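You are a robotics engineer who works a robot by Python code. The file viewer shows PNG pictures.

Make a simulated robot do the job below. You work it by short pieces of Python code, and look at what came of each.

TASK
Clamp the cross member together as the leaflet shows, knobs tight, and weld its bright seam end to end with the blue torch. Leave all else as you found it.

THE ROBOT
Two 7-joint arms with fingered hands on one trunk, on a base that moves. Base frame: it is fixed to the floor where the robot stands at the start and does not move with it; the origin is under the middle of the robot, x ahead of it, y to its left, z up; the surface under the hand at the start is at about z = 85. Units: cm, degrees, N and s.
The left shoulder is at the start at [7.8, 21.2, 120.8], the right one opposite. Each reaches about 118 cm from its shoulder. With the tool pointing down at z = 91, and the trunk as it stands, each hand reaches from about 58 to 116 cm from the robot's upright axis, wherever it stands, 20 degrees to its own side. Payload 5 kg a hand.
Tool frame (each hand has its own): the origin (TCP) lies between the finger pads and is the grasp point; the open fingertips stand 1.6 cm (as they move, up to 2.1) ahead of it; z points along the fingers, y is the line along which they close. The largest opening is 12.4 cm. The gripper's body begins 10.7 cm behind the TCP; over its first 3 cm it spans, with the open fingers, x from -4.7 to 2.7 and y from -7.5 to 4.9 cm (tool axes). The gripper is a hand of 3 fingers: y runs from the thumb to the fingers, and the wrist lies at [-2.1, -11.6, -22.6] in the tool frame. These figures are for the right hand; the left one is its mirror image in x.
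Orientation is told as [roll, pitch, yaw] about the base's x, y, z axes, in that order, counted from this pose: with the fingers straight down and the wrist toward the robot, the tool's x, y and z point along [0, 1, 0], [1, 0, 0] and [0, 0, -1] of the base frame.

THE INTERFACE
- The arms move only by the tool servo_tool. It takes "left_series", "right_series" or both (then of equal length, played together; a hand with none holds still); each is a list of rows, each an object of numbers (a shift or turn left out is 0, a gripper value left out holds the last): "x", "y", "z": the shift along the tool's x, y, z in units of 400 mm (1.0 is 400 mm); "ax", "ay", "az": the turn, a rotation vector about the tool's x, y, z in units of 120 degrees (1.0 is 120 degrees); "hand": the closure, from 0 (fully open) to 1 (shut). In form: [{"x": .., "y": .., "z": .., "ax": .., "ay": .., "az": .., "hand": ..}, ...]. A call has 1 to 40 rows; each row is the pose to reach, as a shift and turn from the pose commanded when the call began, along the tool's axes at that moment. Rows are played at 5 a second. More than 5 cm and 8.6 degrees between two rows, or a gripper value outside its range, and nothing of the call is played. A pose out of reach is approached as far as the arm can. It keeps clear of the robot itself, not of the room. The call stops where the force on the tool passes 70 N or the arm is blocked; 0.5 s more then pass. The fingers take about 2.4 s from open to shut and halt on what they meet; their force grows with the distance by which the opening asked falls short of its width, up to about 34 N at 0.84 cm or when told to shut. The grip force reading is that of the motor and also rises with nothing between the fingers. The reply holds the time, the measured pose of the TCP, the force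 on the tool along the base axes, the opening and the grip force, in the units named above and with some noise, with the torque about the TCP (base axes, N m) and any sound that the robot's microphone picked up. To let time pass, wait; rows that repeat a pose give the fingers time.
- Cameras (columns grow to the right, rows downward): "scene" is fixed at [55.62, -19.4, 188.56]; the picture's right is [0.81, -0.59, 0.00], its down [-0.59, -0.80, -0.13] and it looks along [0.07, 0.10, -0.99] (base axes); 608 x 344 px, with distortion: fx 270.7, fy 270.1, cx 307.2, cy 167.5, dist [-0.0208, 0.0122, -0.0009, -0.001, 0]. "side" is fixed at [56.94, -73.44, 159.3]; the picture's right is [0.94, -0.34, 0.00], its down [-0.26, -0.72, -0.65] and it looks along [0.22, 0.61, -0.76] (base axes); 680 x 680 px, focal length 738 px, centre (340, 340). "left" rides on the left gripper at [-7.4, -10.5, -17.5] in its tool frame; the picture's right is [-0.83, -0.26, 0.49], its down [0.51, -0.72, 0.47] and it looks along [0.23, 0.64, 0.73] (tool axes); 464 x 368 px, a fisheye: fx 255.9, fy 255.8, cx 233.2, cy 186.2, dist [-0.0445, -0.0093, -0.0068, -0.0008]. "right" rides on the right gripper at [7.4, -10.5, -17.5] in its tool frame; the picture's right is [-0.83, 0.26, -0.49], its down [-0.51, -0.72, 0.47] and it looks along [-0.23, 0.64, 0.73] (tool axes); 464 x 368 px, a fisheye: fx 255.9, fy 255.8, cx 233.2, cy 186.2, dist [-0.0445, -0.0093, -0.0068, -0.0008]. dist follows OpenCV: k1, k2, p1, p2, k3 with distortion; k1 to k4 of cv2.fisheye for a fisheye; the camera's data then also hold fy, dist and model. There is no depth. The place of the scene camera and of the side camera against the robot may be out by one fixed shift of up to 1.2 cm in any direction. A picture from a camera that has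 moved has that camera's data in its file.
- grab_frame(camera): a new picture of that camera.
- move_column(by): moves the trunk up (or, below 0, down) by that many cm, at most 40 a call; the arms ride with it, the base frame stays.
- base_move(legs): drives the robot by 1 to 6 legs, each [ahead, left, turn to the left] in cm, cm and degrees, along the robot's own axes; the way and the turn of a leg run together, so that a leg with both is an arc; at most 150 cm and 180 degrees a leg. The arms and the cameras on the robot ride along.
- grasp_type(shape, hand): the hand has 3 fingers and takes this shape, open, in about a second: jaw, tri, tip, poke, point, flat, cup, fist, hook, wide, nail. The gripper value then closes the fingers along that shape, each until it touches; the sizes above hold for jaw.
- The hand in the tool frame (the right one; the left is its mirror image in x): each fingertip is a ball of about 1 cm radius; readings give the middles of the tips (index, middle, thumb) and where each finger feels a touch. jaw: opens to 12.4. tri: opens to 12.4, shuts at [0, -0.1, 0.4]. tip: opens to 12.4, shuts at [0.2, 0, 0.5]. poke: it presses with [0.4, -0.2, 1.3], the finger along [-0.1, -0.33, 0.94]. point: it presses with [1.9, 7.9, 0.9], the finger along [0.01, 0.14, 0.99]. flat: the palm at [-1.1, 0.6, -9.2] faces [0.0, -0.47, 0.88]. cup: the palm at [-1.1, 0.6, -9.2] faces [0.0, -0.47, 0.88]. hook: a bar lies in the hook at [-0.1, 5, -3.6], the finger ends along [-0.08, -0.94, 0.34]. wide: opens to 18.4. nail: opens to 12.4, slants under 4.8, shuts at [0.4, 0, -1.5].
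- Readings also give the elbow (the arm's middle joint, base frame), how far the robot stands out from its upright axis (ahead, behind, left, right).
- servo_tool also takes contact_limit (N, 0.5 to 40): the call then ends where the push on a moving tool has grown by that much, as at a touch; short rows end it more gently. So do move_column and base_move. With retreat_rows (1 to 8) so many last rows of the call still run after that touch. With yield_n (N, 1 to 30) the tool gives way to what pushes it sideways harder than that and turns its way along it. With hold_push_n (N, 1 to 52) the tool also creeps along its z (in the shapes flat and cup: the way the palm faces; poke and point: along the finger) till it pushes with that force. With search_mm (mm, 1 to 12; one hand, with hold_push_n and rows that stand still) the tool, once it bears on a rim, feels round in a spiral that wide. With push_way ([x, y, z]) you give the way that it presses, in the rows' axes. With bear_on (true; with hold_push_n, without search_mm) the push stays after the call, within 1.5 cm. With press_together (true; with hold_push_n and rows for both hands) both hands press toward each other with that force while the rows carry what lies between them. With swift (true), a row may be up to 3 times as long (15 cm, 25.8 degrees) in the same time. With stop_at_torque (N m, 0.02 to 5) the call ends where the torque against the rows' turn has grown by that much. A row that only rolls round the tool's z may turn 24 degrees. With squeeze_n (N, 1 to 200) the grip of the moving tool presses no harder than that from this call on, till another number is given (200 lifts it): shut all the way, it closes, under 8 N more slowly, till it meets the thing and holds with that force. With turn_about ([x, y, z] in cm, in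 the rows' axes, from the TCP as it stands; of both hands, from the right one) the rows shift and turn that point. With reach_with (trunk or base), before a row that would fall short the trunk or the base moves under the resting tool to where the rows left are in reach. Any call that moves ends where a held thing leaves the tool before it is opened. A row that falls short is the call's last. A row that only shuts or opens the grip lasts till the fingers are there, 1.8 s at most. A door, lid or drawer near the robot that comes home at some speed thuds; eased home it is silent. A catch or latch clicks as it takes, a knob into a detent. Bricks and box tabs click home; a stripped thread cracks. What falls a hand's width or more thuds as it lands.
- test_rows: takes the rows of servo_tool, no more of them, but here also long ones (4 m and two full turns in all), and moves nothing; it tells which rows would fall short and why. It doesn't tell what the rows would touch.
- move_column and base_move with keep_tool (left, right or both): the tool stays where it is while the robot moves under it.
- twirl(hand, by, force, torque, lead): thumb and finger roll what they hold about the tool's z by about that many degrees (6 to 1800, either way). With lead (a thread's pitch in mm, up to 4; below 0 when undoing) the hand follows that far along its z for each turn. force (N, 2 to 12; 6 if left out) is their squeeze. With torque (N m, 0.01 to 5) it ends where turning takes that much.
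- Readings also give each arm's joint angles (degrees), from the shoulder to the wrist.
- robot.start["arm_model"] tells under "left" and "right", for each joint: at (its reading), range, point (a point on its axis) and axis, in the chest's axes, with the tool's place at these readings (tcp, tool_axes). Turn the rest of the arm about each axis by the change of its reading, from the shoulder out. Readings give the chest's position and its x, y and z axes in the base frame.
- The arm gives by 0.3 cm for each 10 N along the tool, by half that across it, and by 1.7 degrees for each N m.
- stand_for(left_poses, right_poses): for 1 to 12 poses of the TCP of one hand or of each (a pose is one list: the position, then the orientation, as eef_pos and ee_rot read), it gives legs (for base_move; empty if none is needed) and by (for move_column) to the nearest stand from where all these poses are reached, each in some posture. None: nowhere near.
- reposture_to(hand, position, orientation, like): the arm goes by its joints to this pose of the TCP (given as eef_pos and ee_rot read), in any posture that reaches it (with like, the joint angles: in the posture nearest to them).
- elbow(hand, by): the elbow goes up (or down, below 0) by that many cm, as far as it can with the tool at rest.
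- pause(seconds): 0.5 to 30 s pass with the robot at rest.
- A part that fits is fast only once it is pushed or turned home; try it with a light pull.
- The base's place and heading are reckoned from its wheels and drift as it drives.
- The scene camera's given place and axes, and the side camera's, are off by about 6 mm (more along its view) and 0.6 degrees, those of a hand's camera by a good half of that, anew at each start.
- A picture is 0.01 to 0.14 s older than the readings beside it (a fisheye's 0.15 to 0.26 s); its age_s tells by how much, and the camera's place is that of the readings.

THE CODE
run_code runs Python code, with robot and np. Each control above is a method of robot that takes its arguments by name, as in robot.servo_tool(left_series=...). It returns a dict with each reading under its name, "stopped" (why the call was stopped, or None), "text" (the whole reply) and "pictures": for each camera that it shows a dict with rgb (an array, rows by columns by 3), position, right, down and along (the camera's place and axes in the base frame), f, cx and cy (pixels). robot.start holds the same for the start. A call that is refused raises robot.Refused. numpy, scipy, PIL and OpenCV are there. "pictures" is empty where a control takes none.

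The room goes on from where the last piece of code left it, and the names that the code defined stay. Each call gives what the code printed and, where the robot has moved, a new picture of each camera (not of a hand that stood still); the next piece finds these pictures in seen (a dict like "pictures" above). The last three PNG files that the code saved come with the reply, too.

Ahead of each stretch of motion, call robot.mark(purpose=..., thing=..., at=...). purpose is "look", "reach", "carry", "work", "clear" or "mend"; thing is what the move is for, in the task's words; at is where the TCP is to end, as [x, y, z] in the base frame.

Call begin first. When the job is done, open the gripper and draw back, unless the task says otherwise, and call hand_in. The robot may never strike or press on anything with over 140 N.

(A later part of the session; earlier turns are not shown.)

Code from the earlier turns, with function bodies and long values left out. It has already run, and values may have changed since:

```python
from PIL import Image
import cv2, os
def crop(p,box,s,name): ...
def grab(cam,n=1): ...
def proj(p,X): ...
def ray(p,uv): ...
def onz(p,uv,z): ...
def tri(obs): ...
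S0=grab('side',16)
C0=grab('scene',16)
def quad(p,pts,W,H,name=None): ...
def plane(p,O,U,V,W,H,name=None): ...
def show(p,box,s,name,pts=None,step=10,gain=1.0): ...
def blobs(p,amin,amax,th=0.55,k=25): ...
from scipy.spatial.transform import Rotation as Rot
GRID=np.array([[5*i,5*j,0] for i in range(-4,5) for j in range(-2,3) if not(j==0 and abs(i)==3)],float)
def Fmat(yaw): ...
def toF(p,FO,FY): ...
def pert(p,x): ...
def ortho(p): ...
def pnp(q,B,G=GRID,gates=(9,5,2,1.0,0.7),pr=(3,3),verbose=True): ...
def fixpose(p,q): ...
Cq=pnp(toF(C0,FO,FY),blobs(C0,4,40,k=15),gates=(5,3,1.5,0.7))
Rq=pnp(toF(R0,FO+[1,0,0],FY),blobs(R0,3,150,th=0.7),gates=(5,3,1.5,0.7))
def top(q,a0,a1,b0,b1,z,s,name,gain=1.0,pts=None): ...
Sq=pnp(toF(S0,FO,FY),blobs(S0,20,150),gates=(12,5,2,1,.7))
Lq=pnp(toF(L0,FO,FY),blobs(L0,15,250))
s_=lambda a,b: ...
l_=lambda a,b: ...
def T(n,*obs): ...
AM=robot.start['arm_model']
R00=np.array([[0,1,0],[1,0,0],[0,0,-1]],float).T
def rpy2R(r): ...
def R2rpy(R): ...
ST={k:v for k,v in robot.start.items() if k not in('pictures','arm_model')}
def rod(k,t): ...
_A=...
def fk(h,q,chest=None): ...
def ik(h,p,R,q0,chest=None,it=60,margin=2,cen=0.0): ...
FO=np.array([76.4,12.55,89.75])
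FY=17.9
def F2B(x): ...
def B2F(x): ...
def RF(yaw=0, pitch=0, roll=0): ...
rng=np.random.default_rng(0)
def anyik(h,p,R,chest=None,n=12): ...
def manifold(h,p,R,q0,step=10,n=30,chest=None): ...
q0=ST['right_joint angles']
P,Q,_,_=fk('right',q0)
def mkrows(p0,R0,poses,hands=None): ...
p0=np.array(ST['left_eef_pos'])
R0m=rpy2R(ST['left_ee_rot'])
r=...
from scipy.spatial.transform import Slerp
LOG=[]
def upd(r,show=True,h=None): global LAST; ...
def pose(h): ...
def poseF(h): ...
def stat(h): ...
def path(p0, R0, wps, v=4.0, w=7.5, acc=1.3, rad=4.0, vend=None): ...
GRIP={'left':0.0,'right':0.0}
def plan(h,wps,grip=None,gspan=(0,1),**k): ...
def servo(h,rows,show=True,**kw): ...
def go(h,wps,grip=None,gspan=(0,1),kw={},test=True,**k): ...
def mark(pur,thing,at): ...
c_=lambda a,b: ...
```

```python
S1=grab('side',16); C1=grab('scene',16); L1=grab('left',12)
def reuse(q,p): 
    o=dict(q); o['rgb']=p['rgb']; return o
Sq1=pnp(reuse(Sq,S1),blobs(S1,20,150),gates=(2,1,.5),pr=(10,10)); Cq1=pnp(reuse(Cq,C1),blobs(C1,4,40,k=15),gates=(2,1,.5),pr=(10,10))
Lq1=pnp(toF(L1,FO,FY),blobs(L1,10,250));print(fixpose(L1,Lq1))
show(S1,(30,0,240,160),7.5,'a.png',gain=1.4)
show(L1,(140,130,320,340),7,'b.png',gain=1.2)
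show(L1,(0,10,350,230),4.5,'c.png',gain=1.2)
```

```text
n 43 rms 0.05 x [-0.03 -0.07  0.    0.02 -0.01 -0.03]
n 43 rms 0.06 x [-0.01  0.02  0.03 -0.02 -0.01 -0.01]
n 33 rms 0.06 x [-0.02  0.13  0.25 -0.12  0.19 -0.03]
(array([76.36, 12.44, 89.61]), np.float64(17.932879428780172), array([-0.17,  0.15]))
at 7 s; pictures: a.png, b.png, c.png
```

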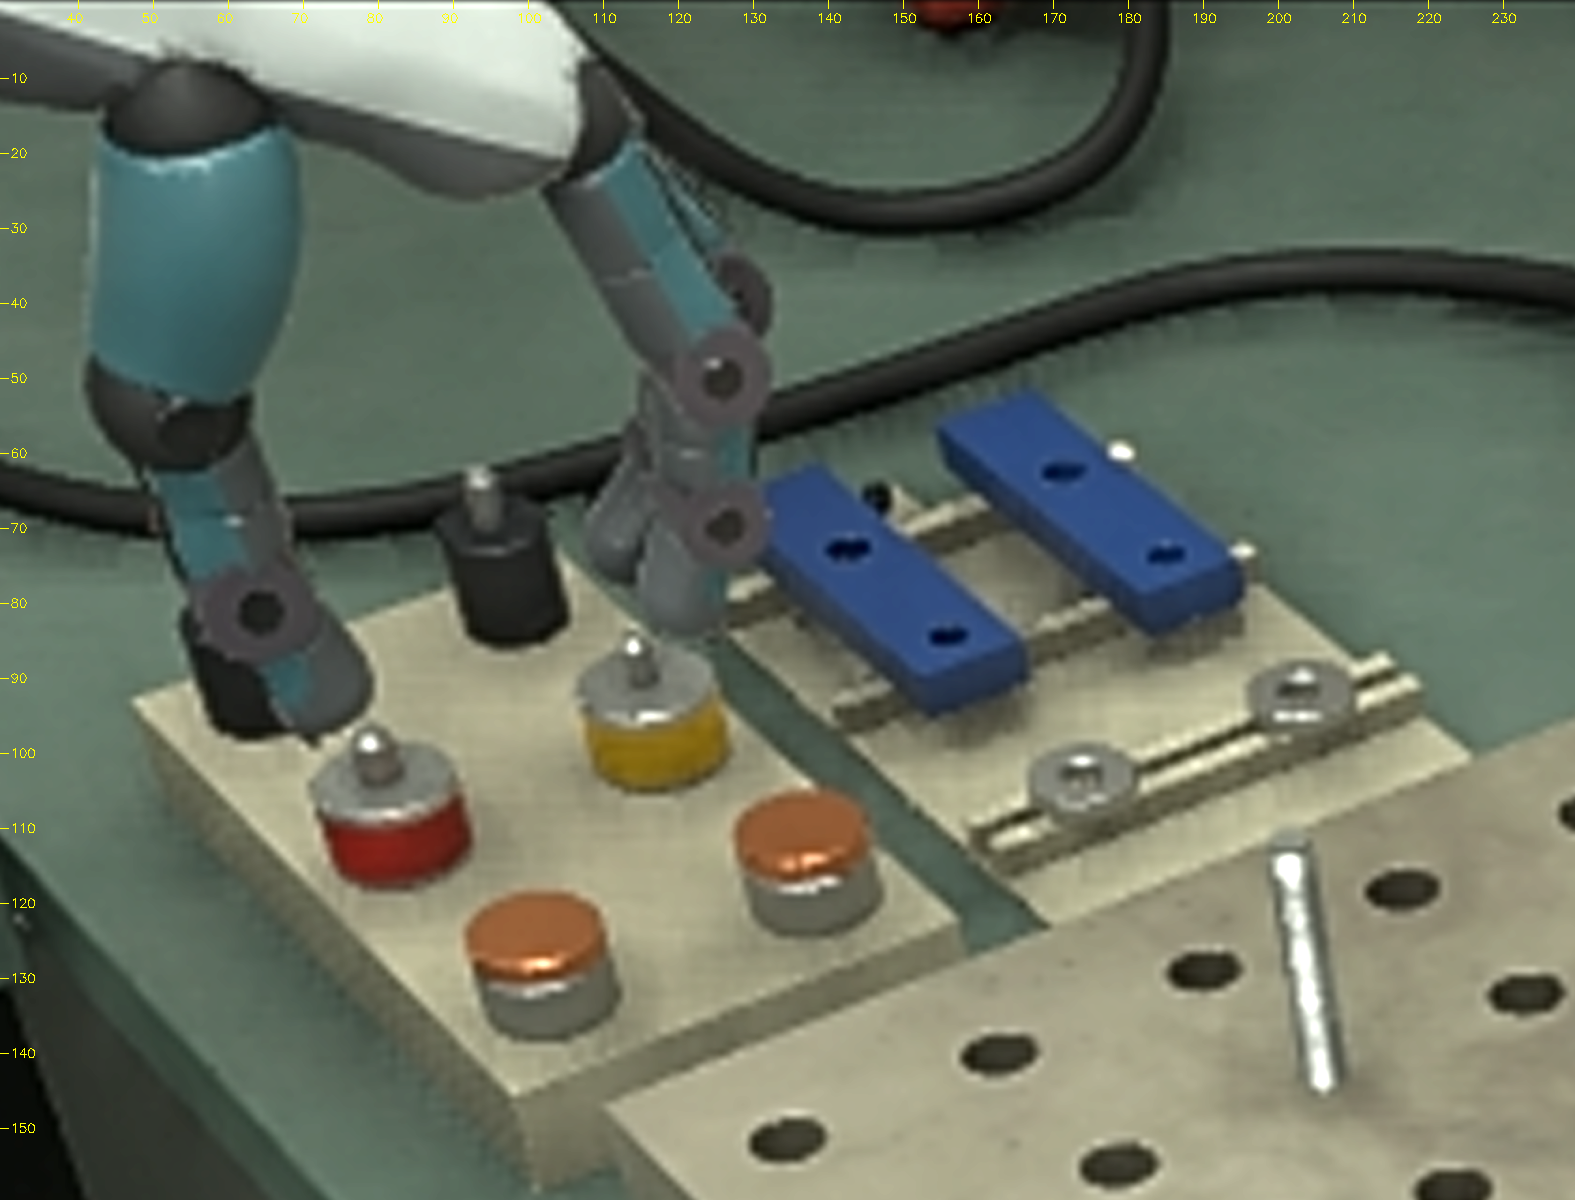

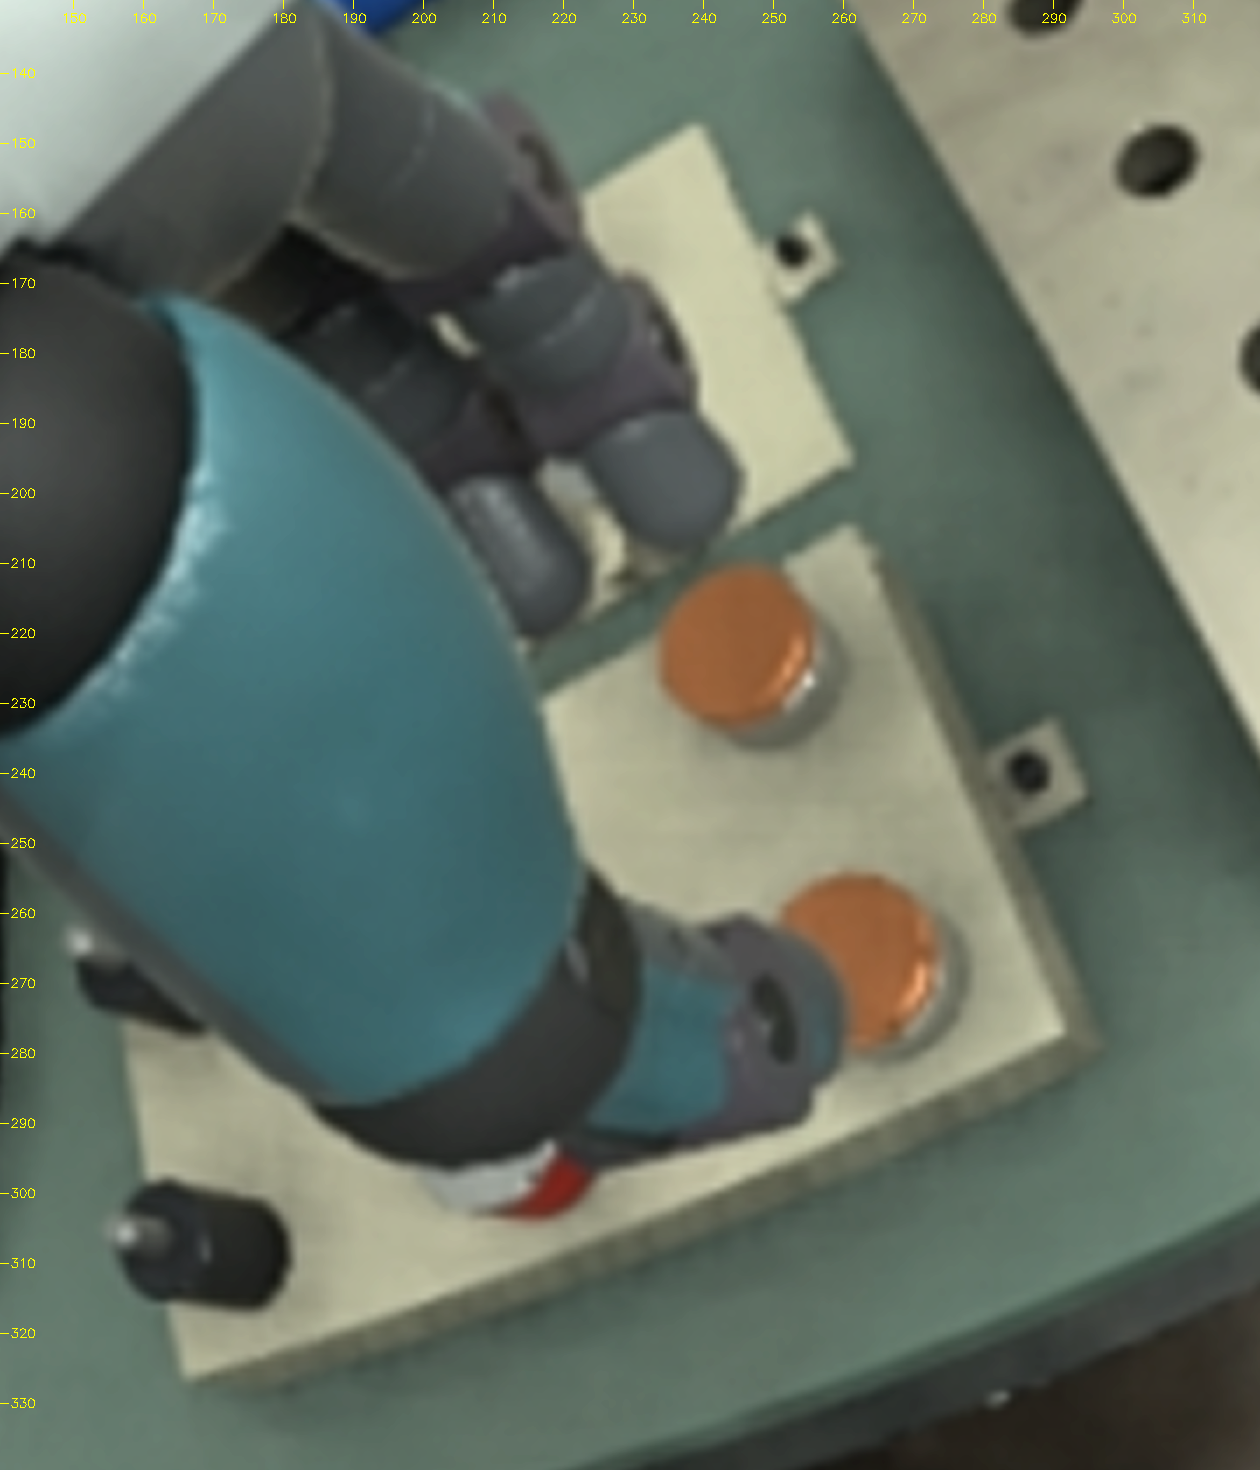

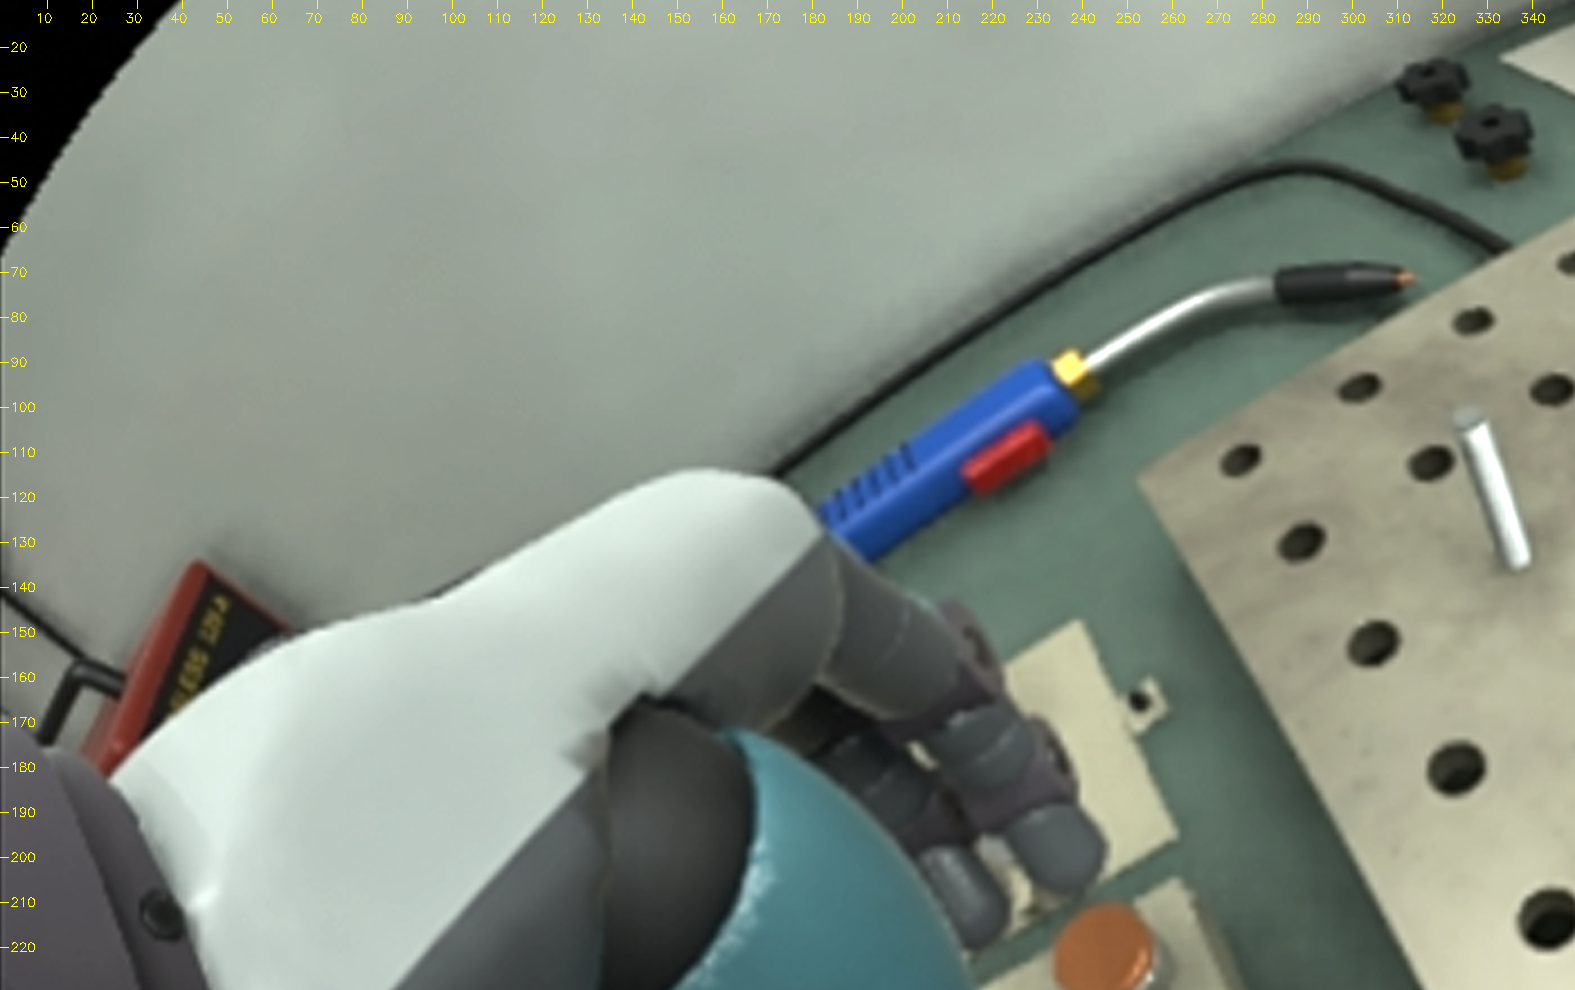

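```python
Sq=Sq1;Cq=Cq1; Cq0=reuse(Cq,C0); Sq0=reuse(Sq,S0); Lq0=Lq
s_=lambda a,b:(30+a/7.5-.5,b/7.5-.5)
l_=lambda a,b:(140+a/7-.5,130+b/7-.5)
T('or back top',(Sq,s_(801,829)),(Lq1,l_(735,645)),(Cq,c_(805,756)))
T('or front top',(Sq,s_(536,932)),(Lq1,l_(855,958)),(Cq,c_(659,937)))
T('red top',(Sq,s_(386,781)),(Cq,c_(448,788)))
T('yel top',(Sq,s_(646,683)),(Cq,c_(591,603)))
T('rack FR',(Sq,s_(520,1095)),(Lq1,l_(1065,1032)),(Cq,c_(710,1078)))
T('rack BR',(Sq,s_(960,917)),(Lq1,l_(853,523)),(Cq,c_(940,772)))
T('rack FL',(Sq,s_(130,703)),(Lq1,l_(184,1381)),(Cq,c_(138,690)))
T('blk back top',(Sq,s_(490,521)),(Cq,c_(363,440)))
T('blk front top',(Lq1,l_(163,1240)),(Cq,c_(218,622)))
T('strapF stud',(Sq,s_(848,548)),(Cq,c_(620,318)))
T('strapF heel',(Sq,s_(947,636)),(Cq,c_(760,412)))
T('strapB stud',(Sq,s_(1062,470)),(Cq,c_(748,163)))
T('strapB heel',(Sq,s_(1166,554)),(Cq,c_(886,251)))
T('washerF',(Sq,s_(1081,773)),(Cq,c_(936,540)))
T('washerB',(Sq,s_(1301,690)),(Cq,c_(1063,378)))
def circ(c,r,n=48,ax=2):
    t=np.linspace(0,2*np.pi,n,endpoint=False); u=np.zeros((n,3)); i,j=[k for k in range(3) if k!=ax]; u[:,i]=np.cos(t);u[:,j]=np.sin(t)
    return np.array(c)+r*u
def draw(q,box,s,name,lines=(),pts=None,gain=1.0,step=10):
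    im=show(q,box,s,name,pts=None if pts is None else proj(q,np.array(pts)),gain=gain,step=step)
    for l in lines:
        uv=(proj(q,np.array(l))-[box[0]-.5,box[1]-.5])*s-.5
        if np.abs(uv).max()<20000: cv2.polylines(im,[np.round(uv*16).astype(np.int32)],True,(255,0,255),1,cv2.LINE_AA,4)
    Image.fromarray(im).save(name); return im
def ball(q,c,r):
    d=np.array(c)-q['position']; d/=np.linalg.norm(d); u=np.cross(d,[0.3,0.5,0.8]);u/=np.linalg.norm(u);v=np.cross(d,u)
    t=np.linspace(0,2*np.pi,40)[:,None]; return c+r*(np.cos(t)*u+np.sin(t)*v)
def tipsF(h):
    p,R=poseF(h); return p+np.array(ST[h+'_fingertips'])@R.T
tp=tipsF('left');print(tp)
draw(Sq,(30,30,160,150),10,'a.png',[ball(Sq,c,1) for c in tp],gain=1.4)
draw(Lq1,(180,160,290,310),8,'b.png',[ball(Lq1,c,1) for c in tp],gain=1.3)
draw(Cq,(170,20,250,100),13,'c.png',[ball(Cq,c,1) for c in tp],gain=1.3);
```

```text
or back top [-30.95  -4.02  -0.48] [array([-0.2,  0.2]), array([-0. , -0.2]), array([-0. , -0.1])]
or front top [-30.89 -10.51  -0.43] [array([-0.3, -0. ]), array([-0.5, -0. ]), array([0.2, 0.1])]
red top [-38.38 -10.44  -0.43] [array([ 0.1, -0. ]), array([-0.,  0.])]
yel top [-38.5   -3.9   -0.45] [array([ 0.2, -0. ]), array([-0.1,  0.1])]
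rack FR [-28.51 -12.61  -2.49] [array([-0.3,  0.3]), array([ 0. , -0.7]), array([-0.1, -0. ])]
rack BR [-28.53  -1.75  -2.35] [array([-0.3, -0. ]), array([-0.3,  0. ]), array([0.2, 0.1])]
rack FL [-48.71 -12.7   -2.58] [array([-0.,  0.]), array([-0.1,  0.1]), array([ 0.1, -0. ])]
blk back top [-46.29  -3.85   0.09] [array([ 0.3, -0.1]), array([-0.1,  0.1])]
blk front top [-46.7  -10.19  -0.61] [array([-0.1,  0.1]), array([0.1, 0. ])]
strapF stud [-44.52   4.04  -2.57] [array([ 0.1, -0. ]), array([-0.,  0.])]
strapF heel [-39.49   4.02  -2.58] [array([ 0.2, -0.1]), array([-0.1,  0.1])]
strapB stud [-44.38   9.94  -2.47] [array([ 0.1, -0. ]), array([-0.,  0.])]
strapB heel [-39.57  10.07  -2.61] [array([ 0.1, -0. ]), array([-0.,  0.])]
washerF [-33.46   4.05  -3.33] [array([ 0., -0.]), array([-0.,  0.])]
washerB [-33.56  10.14  -3.45] [array([ 0.2, -0.1]), array([-0.1,  0.1])]
[[-28.62  -6.92   7.49]
 [-31.05  -6.75   7.48]
 [-29.89 -14.45   7.64]]
at 7 s; pictures: a.png, b.png, c.png
```

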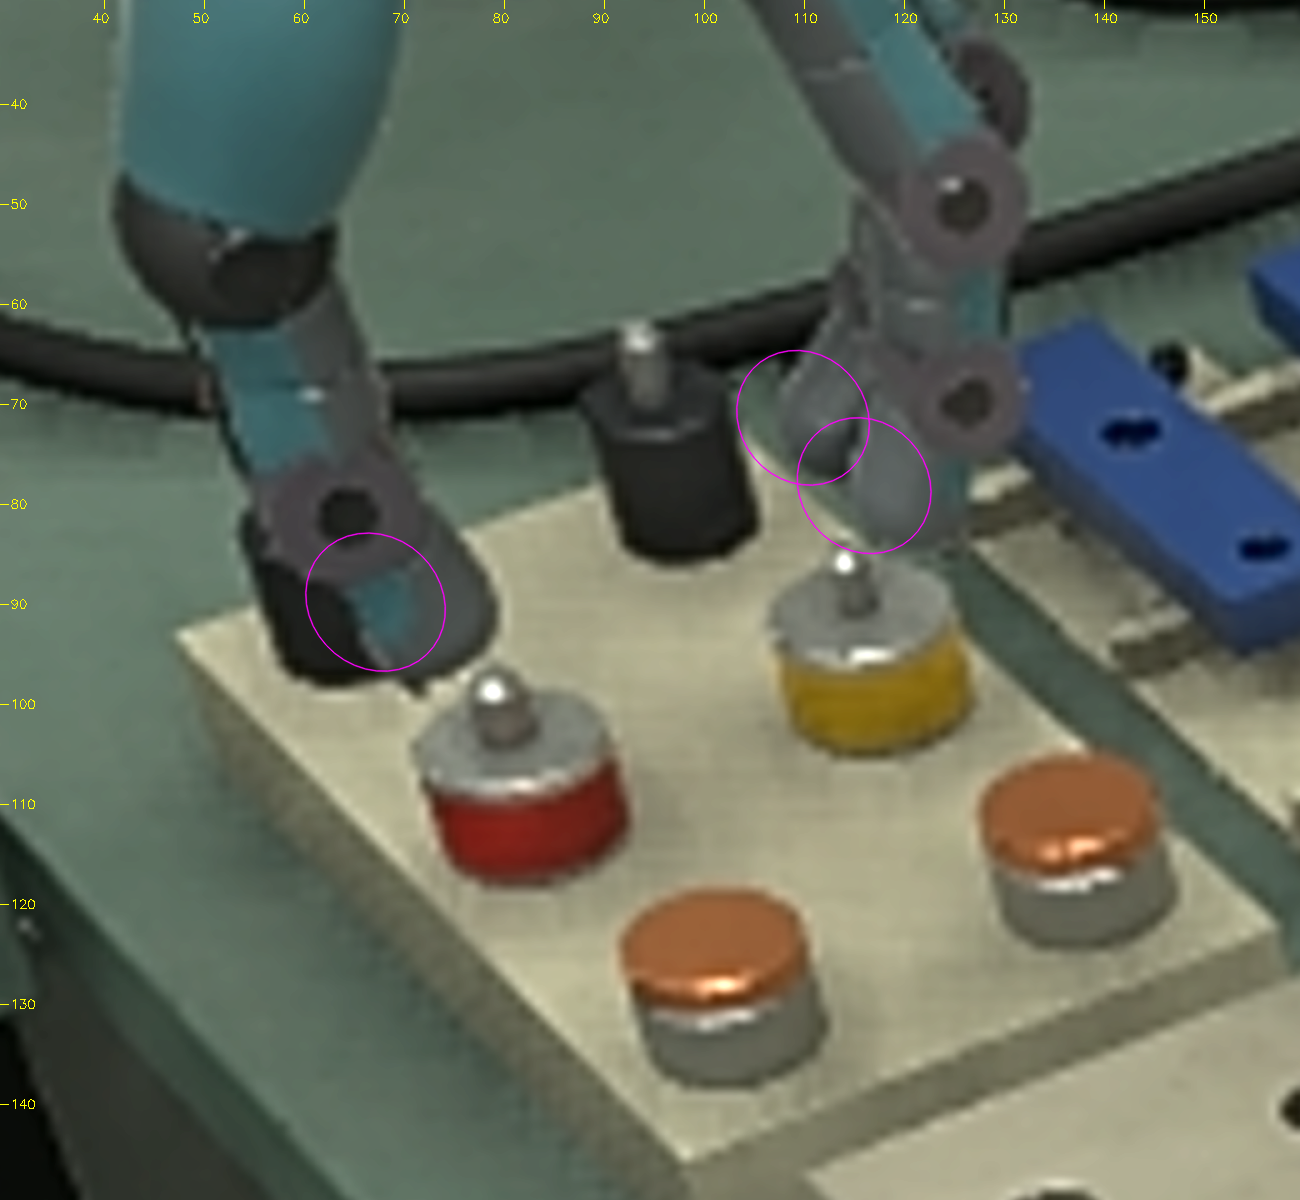

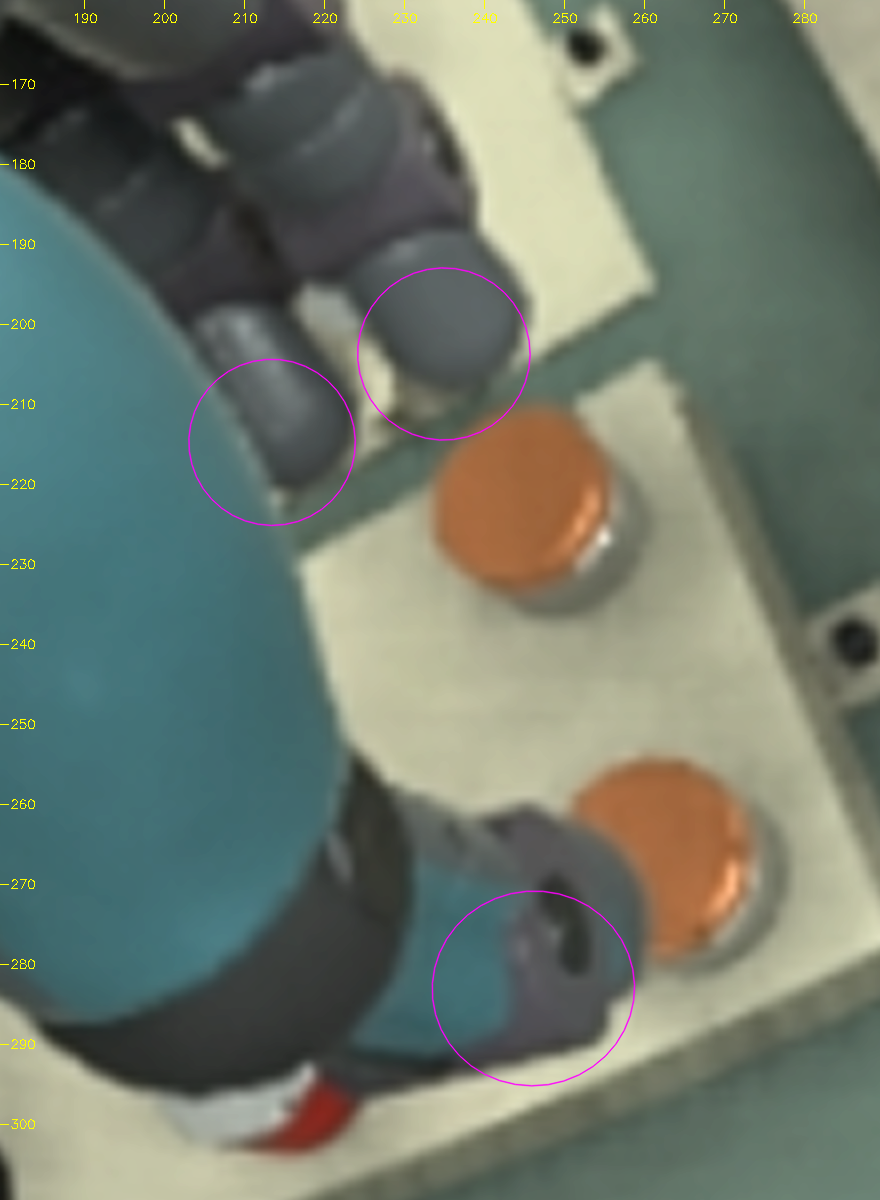

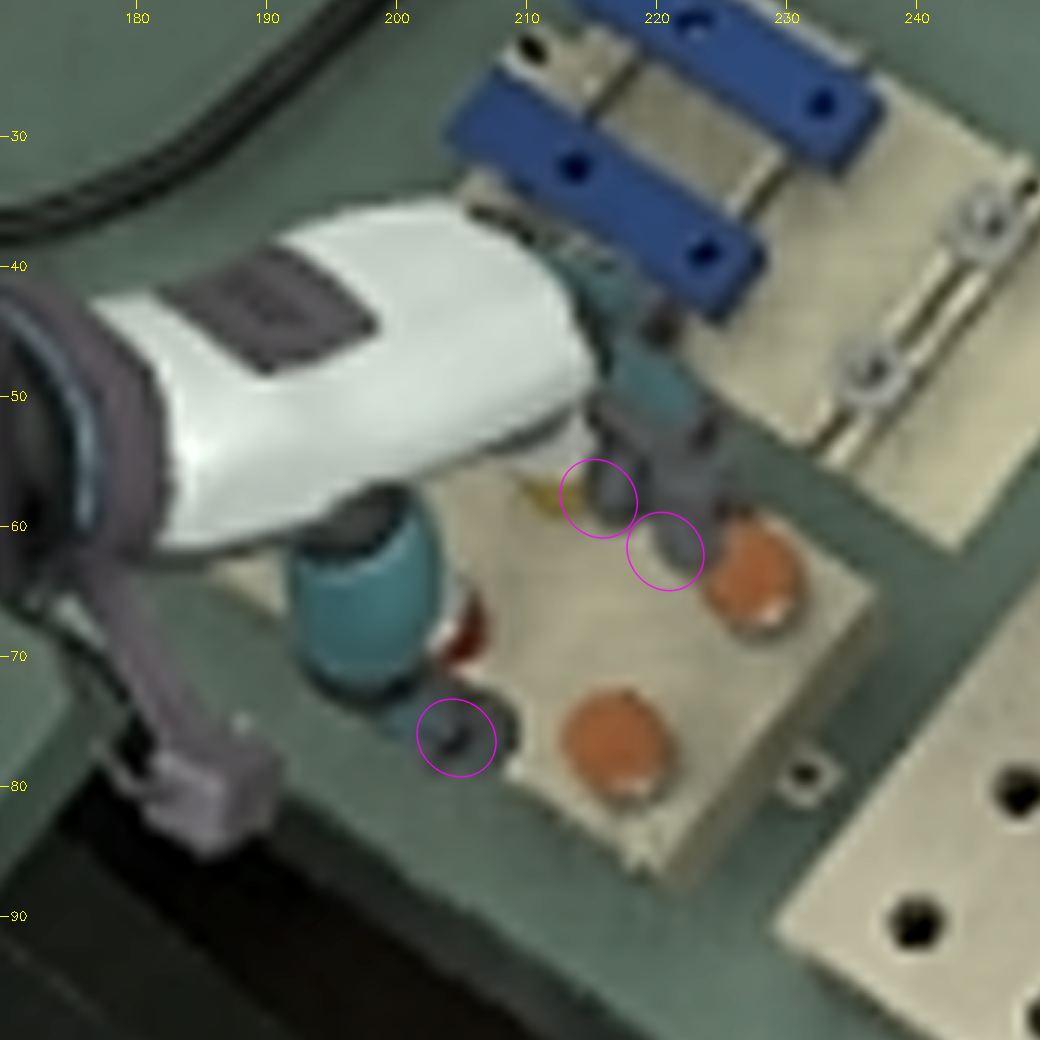

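```python
s_=lambda a,b:(30+a/10-.5,30+b/10-.5)
l_=lambda a,b:(180+a/8-.5,160+b/8-.5)
k_=lambda a,b:(170+a/13-.5,20+b/13-.5)
a=T('idx',(Sq,s_(903,497)),(Lq1,l_(456,312)),(Cq,k_(692,536)));print(a-tp[0])
a=T('mid',(Sq,s_(826,430)),(Lq1,l_(288,434)),(Cq,k_(624,490)));print(a-tp[1])
a=T('th',(Sq,s_(432,612)),(Lq1,l_(560,925)),(Cq,k_(480,728)));print(a-tp[2])
for d in ([0.05,0.55,0.1],):
    draw(Sq,(30,30,160,150),10,'a.png',[ball(Sq,c+d,r) for c,r in zip(tp,(.8,.75,.95))],gain=1.4)
    draw(Lq1,(180,160,290,310),8,'b.png',[ball(Lq1,c+d,r) for c,r in zip(tp,(.8,.75,.95))],gain=1.3)
    draw(Cq,(170,20,250,100),13,'c.png',[ball(Cq,c+d,r) for c,r in zip(tp,(.8,.75,.95))],gain=1.3);
```

```text
idx [-28.45  -6.24   7.2 ] [array([ 1. , -0.4]), array([-0.5,  0.2]), array([-0.2,  0.4])]
[ 0.17  0.68 -0.29]
mid [-31.03  -6.27   7.05] [array([1.2, 0.4]), array([-0.4, -1.2]), array([-0.7,  0.3])]
[ 0.02  0.48 -0.43]
th [-29.58 -13.81   7.39] [array([-0.4, -0. ]), array([-1. , -0.1]), array([0.3, 0.2])]
[ 0.3   0.64 -0.25]
at 7 s; pictures: a.png, b.png, c.png
```

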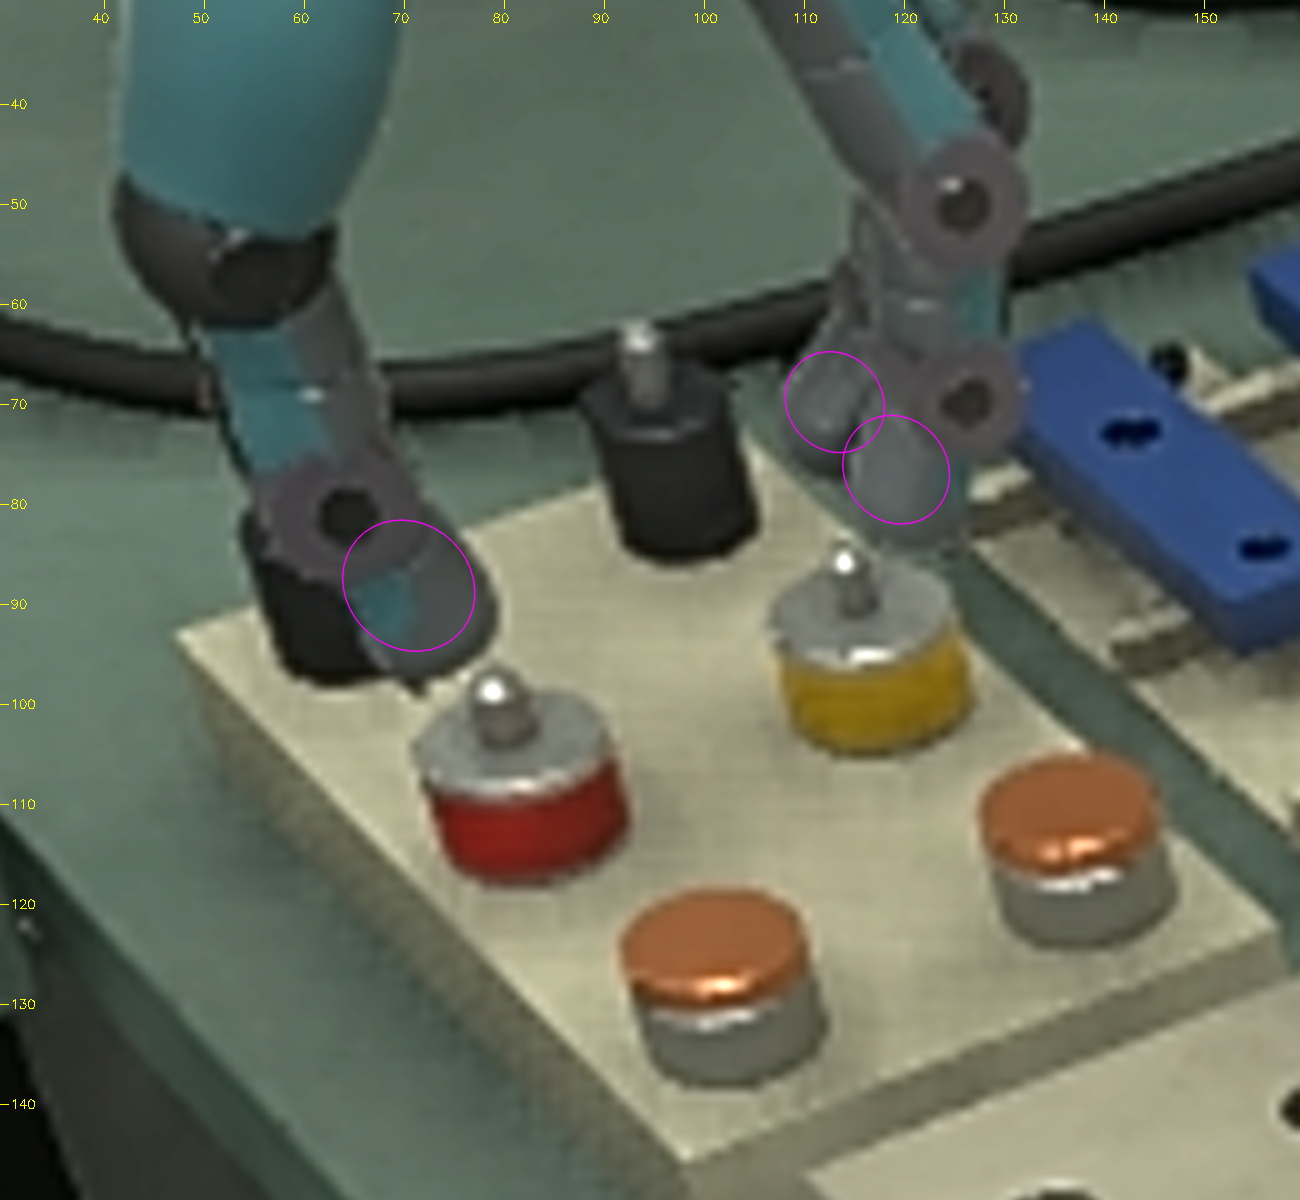

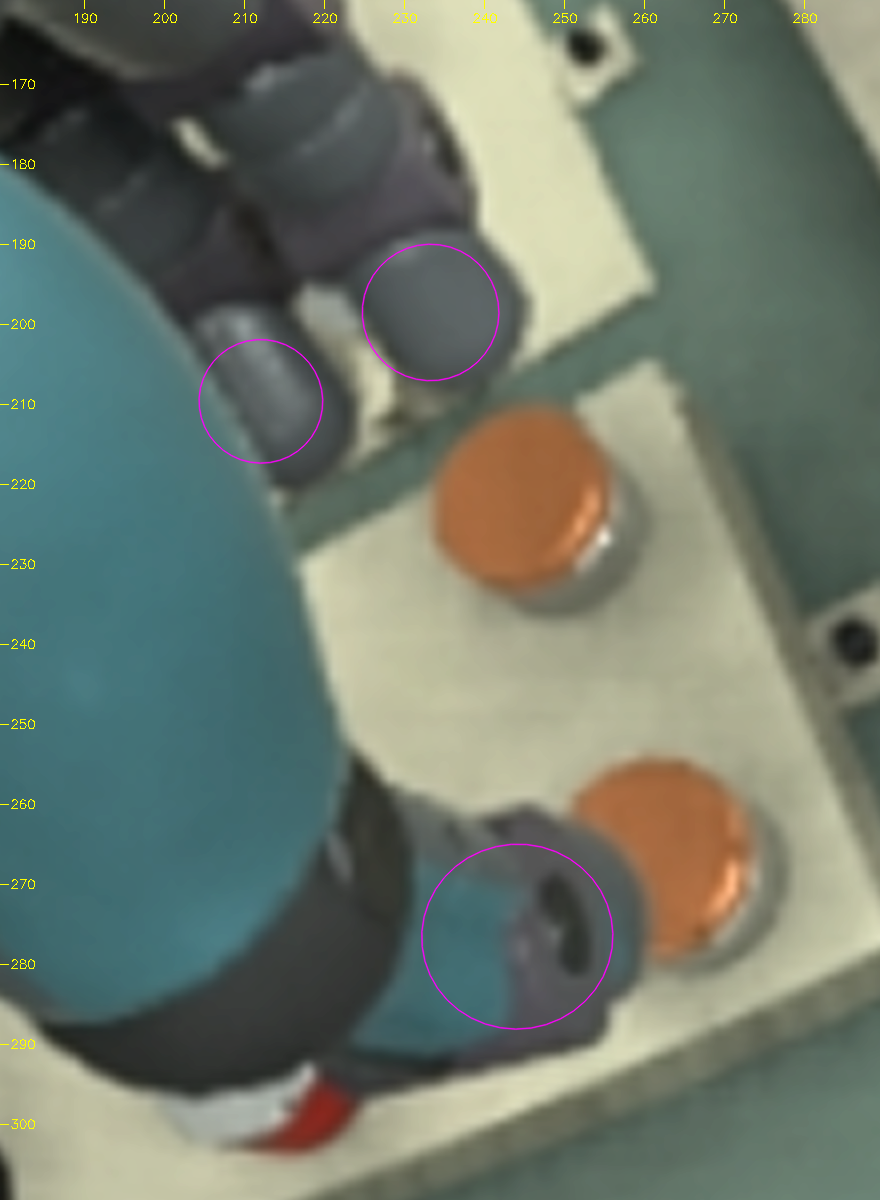

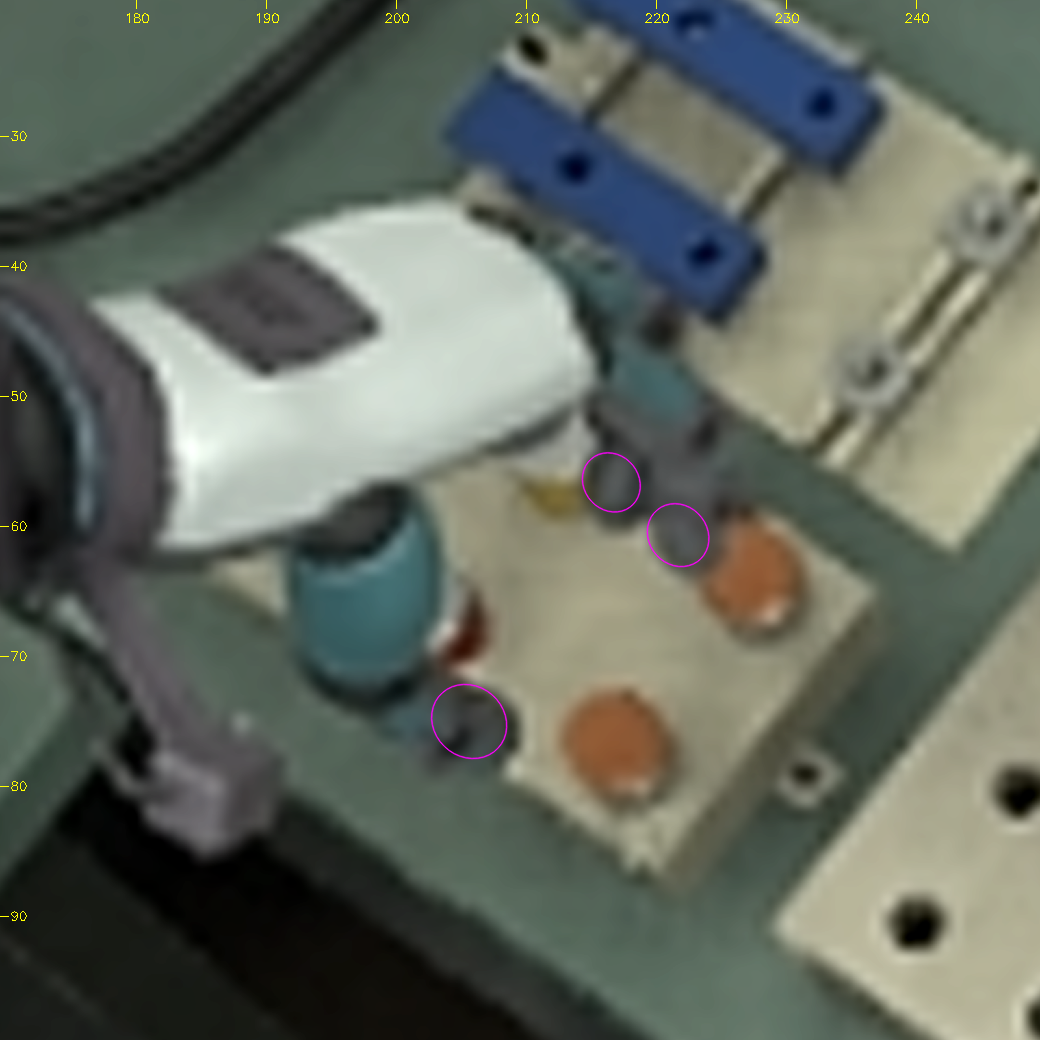

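```python
FO=np.array([75.8,12.53,90.0]); FY=17.9
def camM(q): return np.stack([q['right'],q['down'],q['along']],1)
def handeye(q,h,ps=None):
    p,R=ps or poseF(h); return R.T@(q['position']-p), R.T@camM(q)
CAL={'left':handeye(Lq1,'left')}
print(CAL['left'])
PAIRS={'left':[(Lq0,(np.array(robot.start['left_eef_pos']),rpy2R(robot.start['left_ee_rot']))),(Lq1,pose('left'))],'right':[(Rq,(np.array(robot.start['right_eef_pos']),rpy2R(robot.start['right_ee_rot'])))]}
def tcp_from(q,h):
    t,M=CAL[h]; R=camM(q)@M.T; return q['position']-R@t,R
p,R=tcp_from(Lq0,'left');print(p,B2F(robot.start['left_eef_pos']),R2rpy(Fmat(FY)@R))
def predcam(P,h):
    p,R=poseF(h); t,M=CAL[h]; q=dict(P); q['position']=p+R@t; q['right'],q['down'],q['along']=(R@M).T; return q
def look(h,n=8,fit=True,G=GRID):
    P=grab(h,n); q=predcam(P,h)
    if fit:
        q=pnp(q,blobs(P,8,450,k=41),G=G,gates=(5,2.5,1.2,0.5,0.3),pr=(0.5,0.5))
        p,R=tcp_from(q,h); p0,R0=poseF(h)
        print('vision TCP',p,'minus reading',p-p0,'rot',np.degrees(Rot.from_matrix(R@R0.T).as_rotvec()))
        PAIRS[h].append((q,pose(h)))
    return q
def side(n=8): return reuse(Sq,grab('side',n))
def scene(n=8): return reuse(Cq,grab('scene',n))
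def wid(w): return float(np.clip(1-w/12.38,0,1))
def hold(h,g,n=1,**kw): return servo(h,[{'hand':float(g)} for i in range(n)],**kw)
PIN={'oF':(-30.92,-10.48),'oB':(-30.95,-3.98),'red':(-38.42,-10.46),'yel':(-38.45,-3.96),'kF':(-45.92,-10.45),'kB':(-45.95,-3.95)}
a,b=PIN['oF']
mark('reach','orange rest pin',(a,b,-0.65))
go('left',[((a,b,3.5),RF(0)),((a,b,-0.65),RF(0))],grip=wid(4.6),gspan=(0,.5),v=2.5,acc=1.0)
q=look('left')
draw(q,(170,150,320,320),7,'a.png',[circ((a,b,-0.45),1.35),circ((a,b,-2.45),1.35)]+[ball(q,c,.9) for c in tipsF('left')],gain=1.3)
s=side();draw(s,(60,70,170,160),10,'b.png',[circ((a,b,-0.45),1.35),circ((a,b,-2.45),1.35)]+[ball(s,c,.9) for c in tipsF('left')],gain=1.4);
```

```text
(array([ -7.35, -10.78, -17.93]), array([[-0.83,  0.51,  0.24],
       [-0.26, -0.72,  0.64],
       [ 0.49,  0.47,  0.73]]))
[12.93 -9.25  8.1 ] [12.92 -9.11  8.07] [-0.01 -0.06  0.01]
  | left_touch: [-, [0.88, 5.16, 0.18], -] | left joints allow a turn about the tool's z of: [240.0, -90.0]
left t=9.2 F[-30.95 -10.35  -0.24] rpy[ 0.2 -0.5  0. ] force(F)[-0.94 -1.27  7.4 ] tq[0.41 0.09 0.07] w=4.62 g=0.2 q=[123, 86, -108, 136, 42, -70, 79] elbF[-72. -41.  30.]
n 27 rms 0.04 x [-0.1  -0.07 -0.01 -0.02  0.   -0.13]
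vision TCP [-31.03 -10.41  -0.25] minus reading [-0.08 -0.06 -0.01] rot [-0.02  0.   -0.13]
at 9 s; pictures: scene, left, side, a.png, b.png
```

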